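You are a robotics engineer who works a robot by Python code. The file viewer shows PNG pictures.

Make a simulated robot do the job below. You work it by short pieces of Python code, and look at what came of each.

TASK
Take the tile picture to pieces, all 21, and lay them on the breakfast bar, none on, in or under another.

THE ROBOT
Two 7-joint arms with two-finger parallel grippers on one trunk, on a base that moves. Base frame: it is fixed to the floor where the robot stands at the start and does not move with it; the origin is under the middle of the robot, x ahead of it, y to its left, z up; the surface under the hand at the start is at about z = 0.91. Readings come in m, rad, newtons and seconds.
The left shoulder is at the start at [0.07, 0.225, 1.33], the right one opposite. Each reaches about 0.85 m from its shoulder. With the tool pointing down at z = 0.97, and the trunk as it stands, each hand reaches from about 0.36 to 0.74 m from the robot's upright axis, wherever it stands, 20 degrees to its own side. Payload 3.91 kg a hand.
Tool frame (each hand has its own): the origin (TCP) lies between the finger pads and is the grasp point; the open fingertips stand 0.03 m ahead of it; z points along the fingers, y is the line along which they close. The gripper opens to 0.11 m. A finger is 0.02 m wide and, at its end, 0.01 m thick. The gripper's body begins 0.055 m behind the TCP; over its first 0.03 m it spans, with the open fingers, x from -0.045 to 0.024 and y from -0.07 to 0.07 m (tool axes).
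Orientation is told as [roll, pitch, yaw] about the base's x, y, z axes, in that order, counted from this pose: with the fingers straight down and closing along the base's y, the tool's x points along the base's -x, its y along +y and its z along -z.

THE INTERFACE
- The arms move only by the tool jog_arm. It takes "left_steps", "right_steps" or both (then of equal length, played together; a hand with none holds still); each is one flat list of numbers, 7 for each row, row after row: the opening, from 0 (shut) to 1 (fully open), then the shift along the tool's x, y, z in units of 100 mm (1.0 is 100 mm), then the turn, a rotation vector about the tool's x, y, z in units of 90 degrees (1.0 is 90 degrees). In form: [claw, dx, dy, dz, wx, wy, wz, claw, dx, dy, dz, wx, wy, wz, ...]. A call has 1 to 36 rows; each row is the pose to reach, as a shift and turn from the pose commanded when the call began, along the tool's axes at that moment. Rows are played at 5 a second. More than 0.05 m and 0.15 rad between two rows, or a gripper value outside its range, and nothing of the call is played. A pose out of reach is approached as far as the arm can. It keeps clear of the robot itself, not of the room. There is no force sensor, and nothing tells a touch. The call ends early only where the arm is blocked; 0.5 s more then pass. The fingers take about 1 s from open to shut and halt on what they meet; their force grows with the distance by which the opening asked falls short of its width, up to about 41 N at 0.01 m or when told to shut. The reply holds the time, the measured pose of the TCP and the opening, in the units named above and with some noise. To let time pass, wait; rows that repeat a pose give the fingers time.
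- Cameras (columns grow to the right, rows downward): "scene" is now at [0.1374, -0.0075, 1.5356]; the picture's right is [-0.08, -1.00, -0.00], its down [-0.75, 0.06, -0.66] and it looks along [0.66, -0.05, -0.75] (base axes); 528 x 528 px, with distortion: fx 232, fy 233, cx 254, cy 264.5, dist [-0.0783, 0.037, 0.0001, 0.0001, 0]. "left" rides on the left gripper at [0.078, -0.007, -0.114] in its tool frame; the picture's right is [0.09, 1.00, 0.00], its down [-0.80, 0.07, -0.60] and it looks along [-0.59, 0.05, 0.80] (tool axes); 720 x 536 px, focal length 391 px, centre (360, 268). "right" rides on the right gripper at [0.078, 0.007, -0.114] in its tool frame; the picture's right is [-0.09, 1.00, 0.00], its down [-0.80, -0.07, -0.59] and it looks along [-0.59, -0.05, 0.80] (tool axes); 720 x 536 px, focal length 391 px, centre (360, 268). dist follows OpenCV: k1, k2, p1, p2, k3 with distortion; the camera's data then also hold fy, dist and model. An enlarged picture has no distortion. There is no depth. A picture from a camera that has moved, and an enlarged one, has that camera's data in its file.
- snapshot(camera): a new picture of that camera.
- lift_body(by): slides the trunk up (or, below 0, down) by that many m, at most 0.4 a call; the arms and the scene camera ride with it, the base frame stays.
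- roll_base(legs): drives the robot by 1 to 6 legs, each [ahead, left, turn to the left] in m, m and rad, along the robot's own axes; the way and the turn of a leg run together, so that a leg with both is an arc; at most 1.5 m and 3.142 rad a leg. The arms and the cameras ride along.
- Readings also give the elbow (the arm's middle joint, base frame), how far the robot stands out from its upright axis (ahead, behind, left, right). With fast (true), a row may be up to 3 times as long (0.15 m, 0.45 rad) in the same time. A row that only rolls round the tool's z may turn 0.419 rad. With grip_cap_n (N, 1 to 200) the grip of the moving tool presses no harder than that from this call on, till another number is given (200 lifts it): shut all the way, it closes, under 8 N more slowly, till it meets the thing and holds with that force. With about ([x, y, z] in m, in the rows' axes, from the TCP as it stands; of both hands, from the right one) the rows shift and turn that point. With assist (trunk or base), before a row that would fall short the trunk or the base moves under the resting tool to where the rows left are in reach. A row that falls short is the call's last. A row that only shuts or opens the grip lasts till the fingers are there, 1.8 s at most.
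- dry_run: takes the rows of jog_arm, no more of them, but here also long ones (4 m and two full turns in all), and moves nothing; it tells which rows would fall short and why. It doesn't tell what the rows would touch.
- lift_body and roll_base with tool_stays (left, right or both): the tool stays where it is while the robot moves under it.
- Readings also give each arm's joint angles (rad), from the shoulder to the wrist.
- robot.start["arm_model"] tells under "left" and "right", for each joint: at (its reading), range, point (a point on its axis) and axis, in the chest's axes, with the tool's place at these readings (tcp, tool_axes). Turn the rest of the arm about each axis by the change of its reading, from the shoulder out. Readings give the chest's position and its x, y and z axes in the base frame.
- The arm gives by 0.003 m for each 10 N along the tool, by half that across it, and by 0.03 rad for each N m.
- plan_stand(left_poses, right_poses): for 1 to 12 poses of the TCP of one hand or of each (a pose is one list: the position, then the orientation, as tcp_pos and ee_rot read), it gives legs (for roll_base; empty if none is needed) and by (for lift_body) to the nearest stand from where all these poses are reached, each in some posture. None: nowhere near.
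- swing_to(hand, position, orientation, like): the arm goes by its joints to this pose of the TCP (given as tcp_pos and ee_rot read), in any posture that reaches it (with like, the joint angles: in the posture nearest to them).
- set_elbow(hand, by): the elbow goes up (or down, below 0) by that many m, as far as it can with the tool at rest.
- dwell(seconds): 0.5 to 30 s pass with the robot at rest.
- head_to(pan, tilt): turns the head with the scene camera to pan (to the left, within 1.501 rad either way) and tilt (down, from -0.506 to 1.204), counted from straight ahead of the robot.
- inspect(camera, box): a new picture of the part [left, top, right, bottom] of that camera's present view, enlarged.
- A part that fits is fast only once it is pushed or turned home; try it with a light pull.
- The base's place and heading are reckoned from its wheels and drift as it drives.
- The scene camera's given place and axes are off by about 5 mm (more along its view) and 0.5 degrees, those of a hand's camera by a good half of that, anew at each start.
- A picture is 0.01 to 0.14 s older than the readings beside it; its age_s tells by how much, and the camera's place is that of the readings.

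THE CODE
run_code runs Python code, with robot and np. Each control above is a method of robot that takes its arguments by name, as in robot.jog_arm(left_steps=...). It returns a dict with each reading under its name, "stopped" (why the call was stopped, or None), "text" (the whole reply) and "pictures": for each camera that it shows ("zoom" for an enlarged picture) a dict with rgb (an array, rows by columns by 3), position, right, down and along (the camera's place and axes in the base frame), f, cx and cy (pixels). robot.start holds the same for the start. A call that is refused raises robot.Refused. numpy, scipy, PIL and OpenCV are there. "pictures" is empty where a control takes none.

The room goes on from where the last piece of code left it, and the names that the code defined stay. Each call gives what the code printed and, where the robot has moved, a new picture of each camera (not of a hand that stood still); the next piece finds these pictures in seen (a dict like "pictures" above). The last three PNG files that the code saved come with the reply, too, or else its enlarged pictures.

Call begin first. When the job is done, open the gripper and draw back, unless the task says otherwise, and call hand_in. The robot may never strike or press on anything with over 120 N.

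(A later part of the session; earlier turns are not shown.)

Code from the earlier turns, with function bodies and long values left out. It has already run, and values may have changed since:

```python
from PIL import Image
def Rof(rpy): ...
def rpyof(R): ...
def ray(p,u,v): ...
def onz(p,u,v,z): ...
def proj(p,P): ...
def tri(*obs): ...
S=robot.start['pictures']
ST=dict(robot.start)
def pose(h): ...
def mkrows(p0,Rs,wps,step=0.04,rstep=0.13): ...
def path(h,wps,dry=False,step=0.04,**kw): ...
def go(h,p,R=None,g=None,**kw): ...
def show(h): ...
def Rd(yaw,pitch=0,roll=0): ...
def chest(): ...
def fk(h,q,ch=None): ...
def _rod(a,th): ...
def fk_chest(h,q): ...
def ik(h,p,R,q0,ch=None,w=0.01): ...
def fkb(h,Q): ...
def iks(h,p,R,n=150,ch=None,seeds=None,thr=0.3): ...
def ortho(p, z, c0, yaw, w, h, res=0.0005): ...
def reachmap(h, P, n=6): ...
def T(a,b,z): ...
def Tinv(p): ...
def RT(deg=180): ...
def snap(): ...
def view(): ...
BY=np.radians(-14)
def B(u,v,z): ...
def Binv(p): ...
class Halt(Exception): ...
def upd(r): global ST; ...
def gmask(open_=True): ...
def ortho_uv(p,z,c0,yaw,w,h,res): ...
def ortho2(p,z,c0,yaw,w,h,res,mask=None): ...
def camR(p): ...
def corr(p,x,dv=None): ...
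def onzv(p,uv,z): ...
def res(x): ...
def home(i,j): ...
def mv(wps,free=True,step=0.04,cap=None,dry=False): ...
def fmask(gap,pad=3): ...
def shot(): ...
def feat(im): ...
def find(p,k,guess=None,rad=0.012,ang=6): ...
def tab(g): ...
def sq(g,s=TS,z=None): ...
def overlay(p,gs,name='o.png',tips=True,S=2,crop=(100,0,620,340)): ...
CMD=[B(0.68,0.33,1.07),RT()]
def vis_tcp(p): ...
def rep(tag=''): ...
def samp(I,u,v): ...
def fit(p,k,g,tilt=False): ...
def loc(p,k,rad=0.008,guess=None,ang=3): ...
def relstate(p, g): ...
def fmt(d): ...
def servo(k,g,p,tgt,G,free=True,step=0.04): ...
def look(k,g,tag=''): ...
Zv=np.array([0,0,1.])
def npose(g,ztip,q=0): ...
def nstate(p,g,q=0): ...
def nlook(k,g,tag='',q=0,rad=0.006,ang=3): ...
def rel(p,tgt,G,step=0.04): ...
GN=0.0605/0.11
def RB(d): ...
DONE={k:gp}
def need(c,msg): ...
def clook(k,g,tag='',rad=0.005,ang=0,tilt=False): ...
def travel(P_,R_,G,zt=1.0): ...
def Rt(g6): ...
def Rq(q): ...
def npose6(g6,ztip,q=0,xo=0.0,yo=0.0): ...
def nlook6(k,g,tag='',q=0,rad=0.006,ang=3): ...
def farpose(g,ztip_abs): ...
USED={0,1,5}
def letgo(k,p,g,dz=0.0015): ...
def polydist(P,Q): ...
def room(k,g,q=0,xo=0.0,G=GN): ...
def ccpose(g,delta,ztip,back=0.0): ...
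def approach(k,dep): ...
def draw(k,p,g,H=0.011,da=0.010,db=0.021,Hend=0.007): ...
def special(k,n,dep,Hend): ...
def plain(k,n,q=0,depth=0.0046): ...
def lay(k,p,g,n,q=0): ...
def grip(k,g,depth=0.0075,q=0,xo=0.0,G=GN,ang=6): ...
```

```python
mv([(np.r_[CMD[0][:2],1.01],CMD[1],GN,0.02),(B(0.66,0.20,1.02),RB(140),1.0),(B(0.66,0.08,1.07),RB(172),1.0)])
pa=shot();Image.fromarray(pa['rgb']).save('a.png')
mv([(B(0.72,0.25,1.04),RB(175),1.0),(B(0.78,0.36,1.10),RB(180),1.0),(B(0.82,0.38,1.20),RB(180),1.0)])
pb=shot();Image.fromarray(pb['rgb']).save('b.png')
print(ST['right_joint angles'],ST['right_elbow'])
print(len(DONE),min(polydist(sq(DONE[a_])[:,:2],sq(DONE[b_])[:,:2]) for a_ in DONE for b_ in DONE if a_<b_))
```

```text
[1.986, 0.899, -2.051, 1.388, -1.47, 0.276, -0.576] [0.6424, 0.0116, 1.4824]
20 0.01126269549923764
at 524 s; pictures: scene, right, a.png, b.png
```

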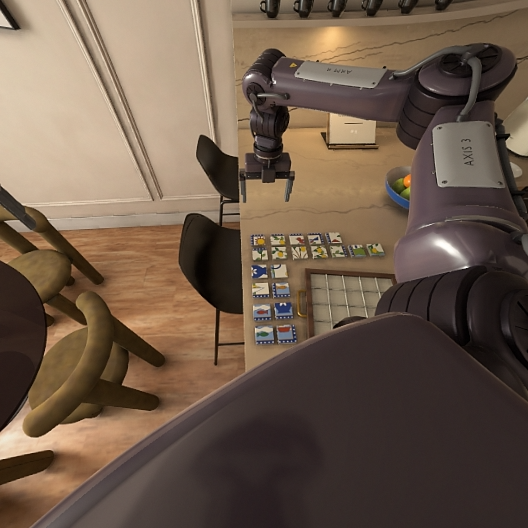

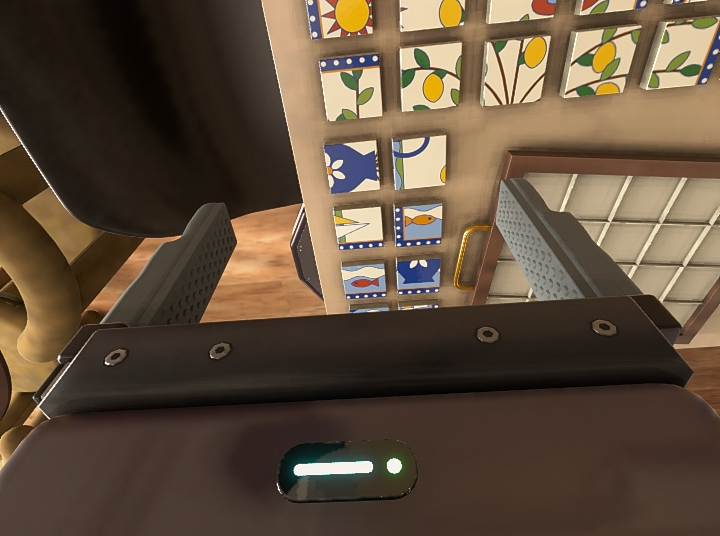

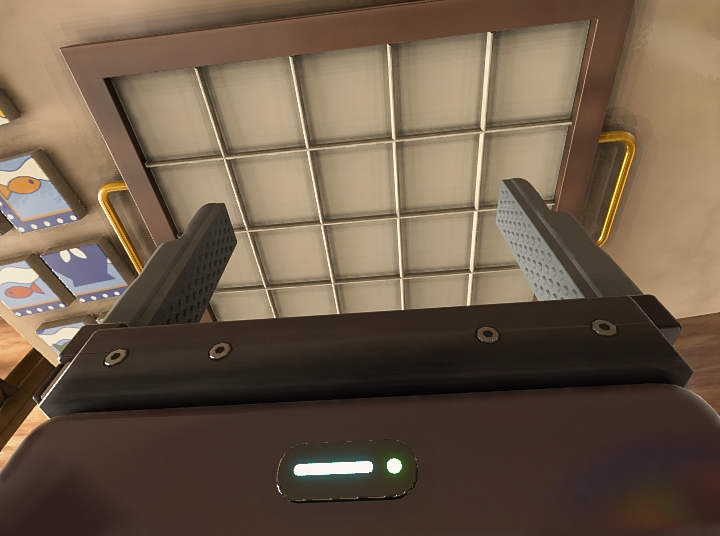

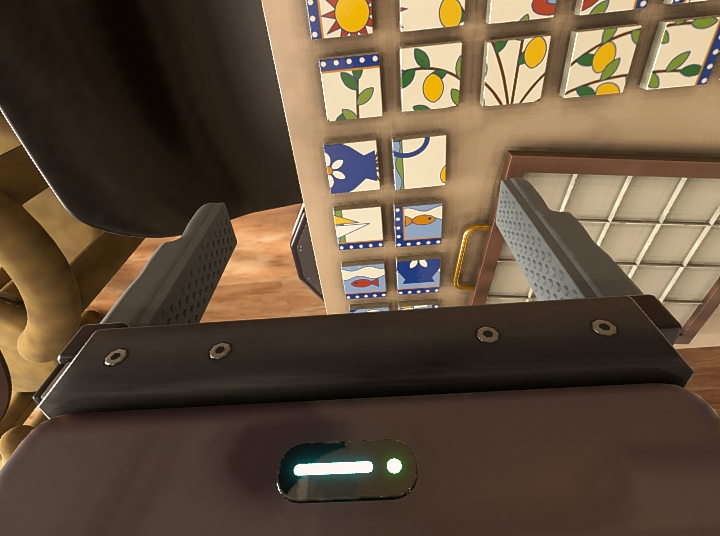

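```python
upd(robot.roll_base(legs=[[-0.15,0,0]]))
upd(robot.roll_base(legs=[[0,0,-0.2]]))
upd(robot.head_to(pan=-0.55,tilt=0.9))
ps=robot.snapshot(camera='scene')['pictures']['scene']
a_=ortho(S['scene'],0.911,[0.75,-0.12],BY,1.1,0.8,0.0015);b_=ortho(ps,0.911,[0.75,-0.12],BY,1.1,0.8,0.0015)
Image.fromarray(np.hstack([a_,b_])).save('a.png')
uv=proj(ps,B(0.68,0.17,0.915))[0];print(uv)
z=robot.inspect(camera='scene',box=[int(uv[0]-100),int(uv[1]-100),int(uv[0]+100),int(uv[1]+100)])['pictures']['zoom']
Image.fromarray(z['rgb']).save('b.png');show('right');show('left')
```

```text
[268.8695 267.1421]
right [ 0.692  -0.0008  1.1978] [ 0.    -0.001  2.682] gap 0.1099 t 528.5
left [0.674  0.5514 1.3501] [ 0.001 -0.001  0.093] gap 0.1099 t 528.5
at 529 s; pictures: scene, right, left, a.png, b.png
```

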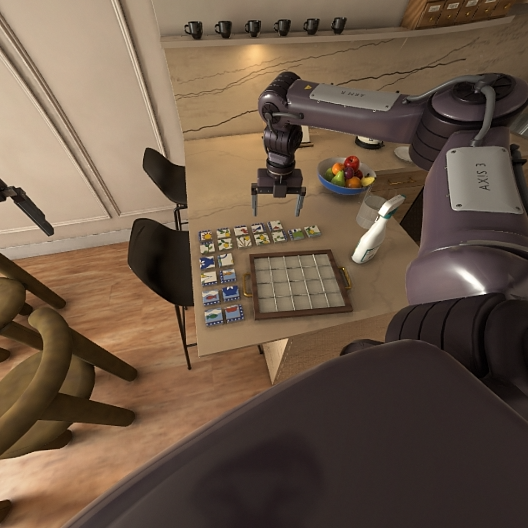

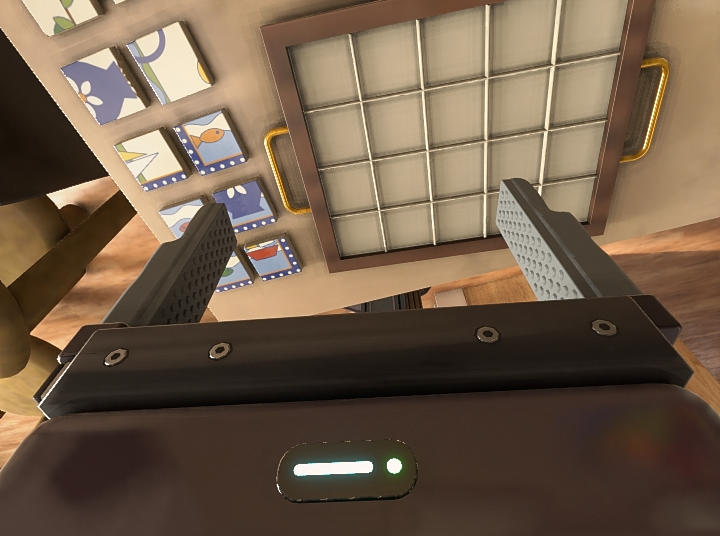

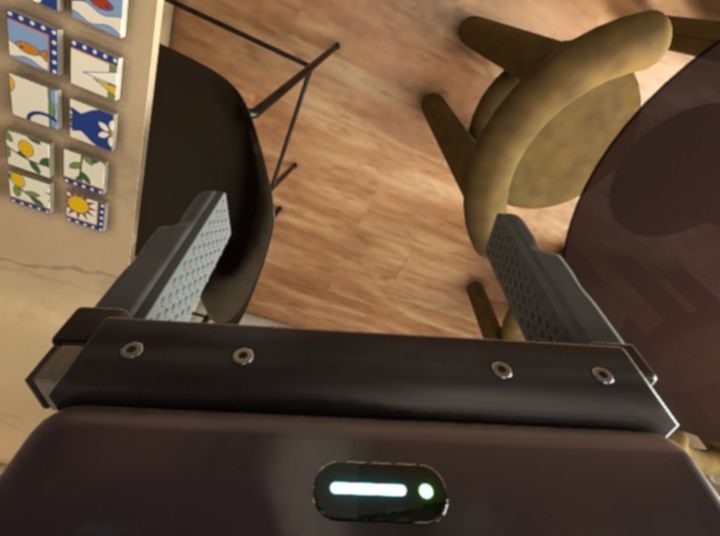

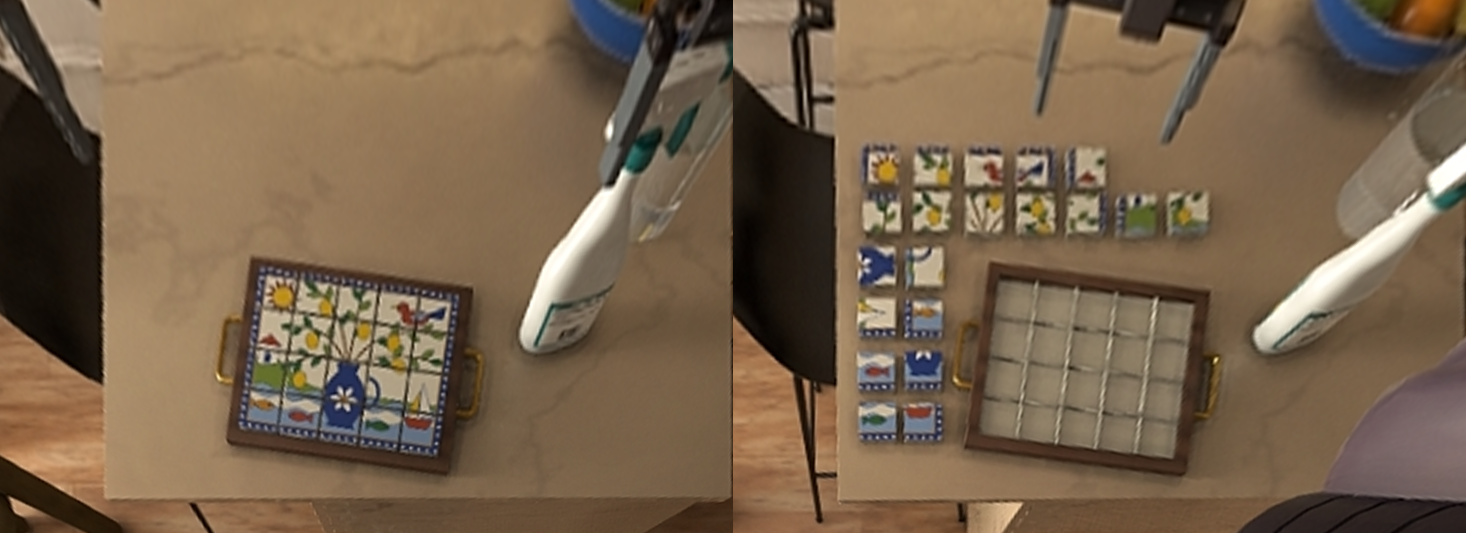

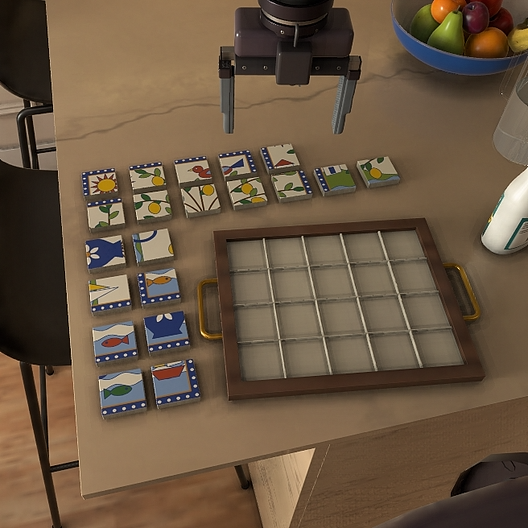

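Request:
hand_in()

```text
Handed in.
```

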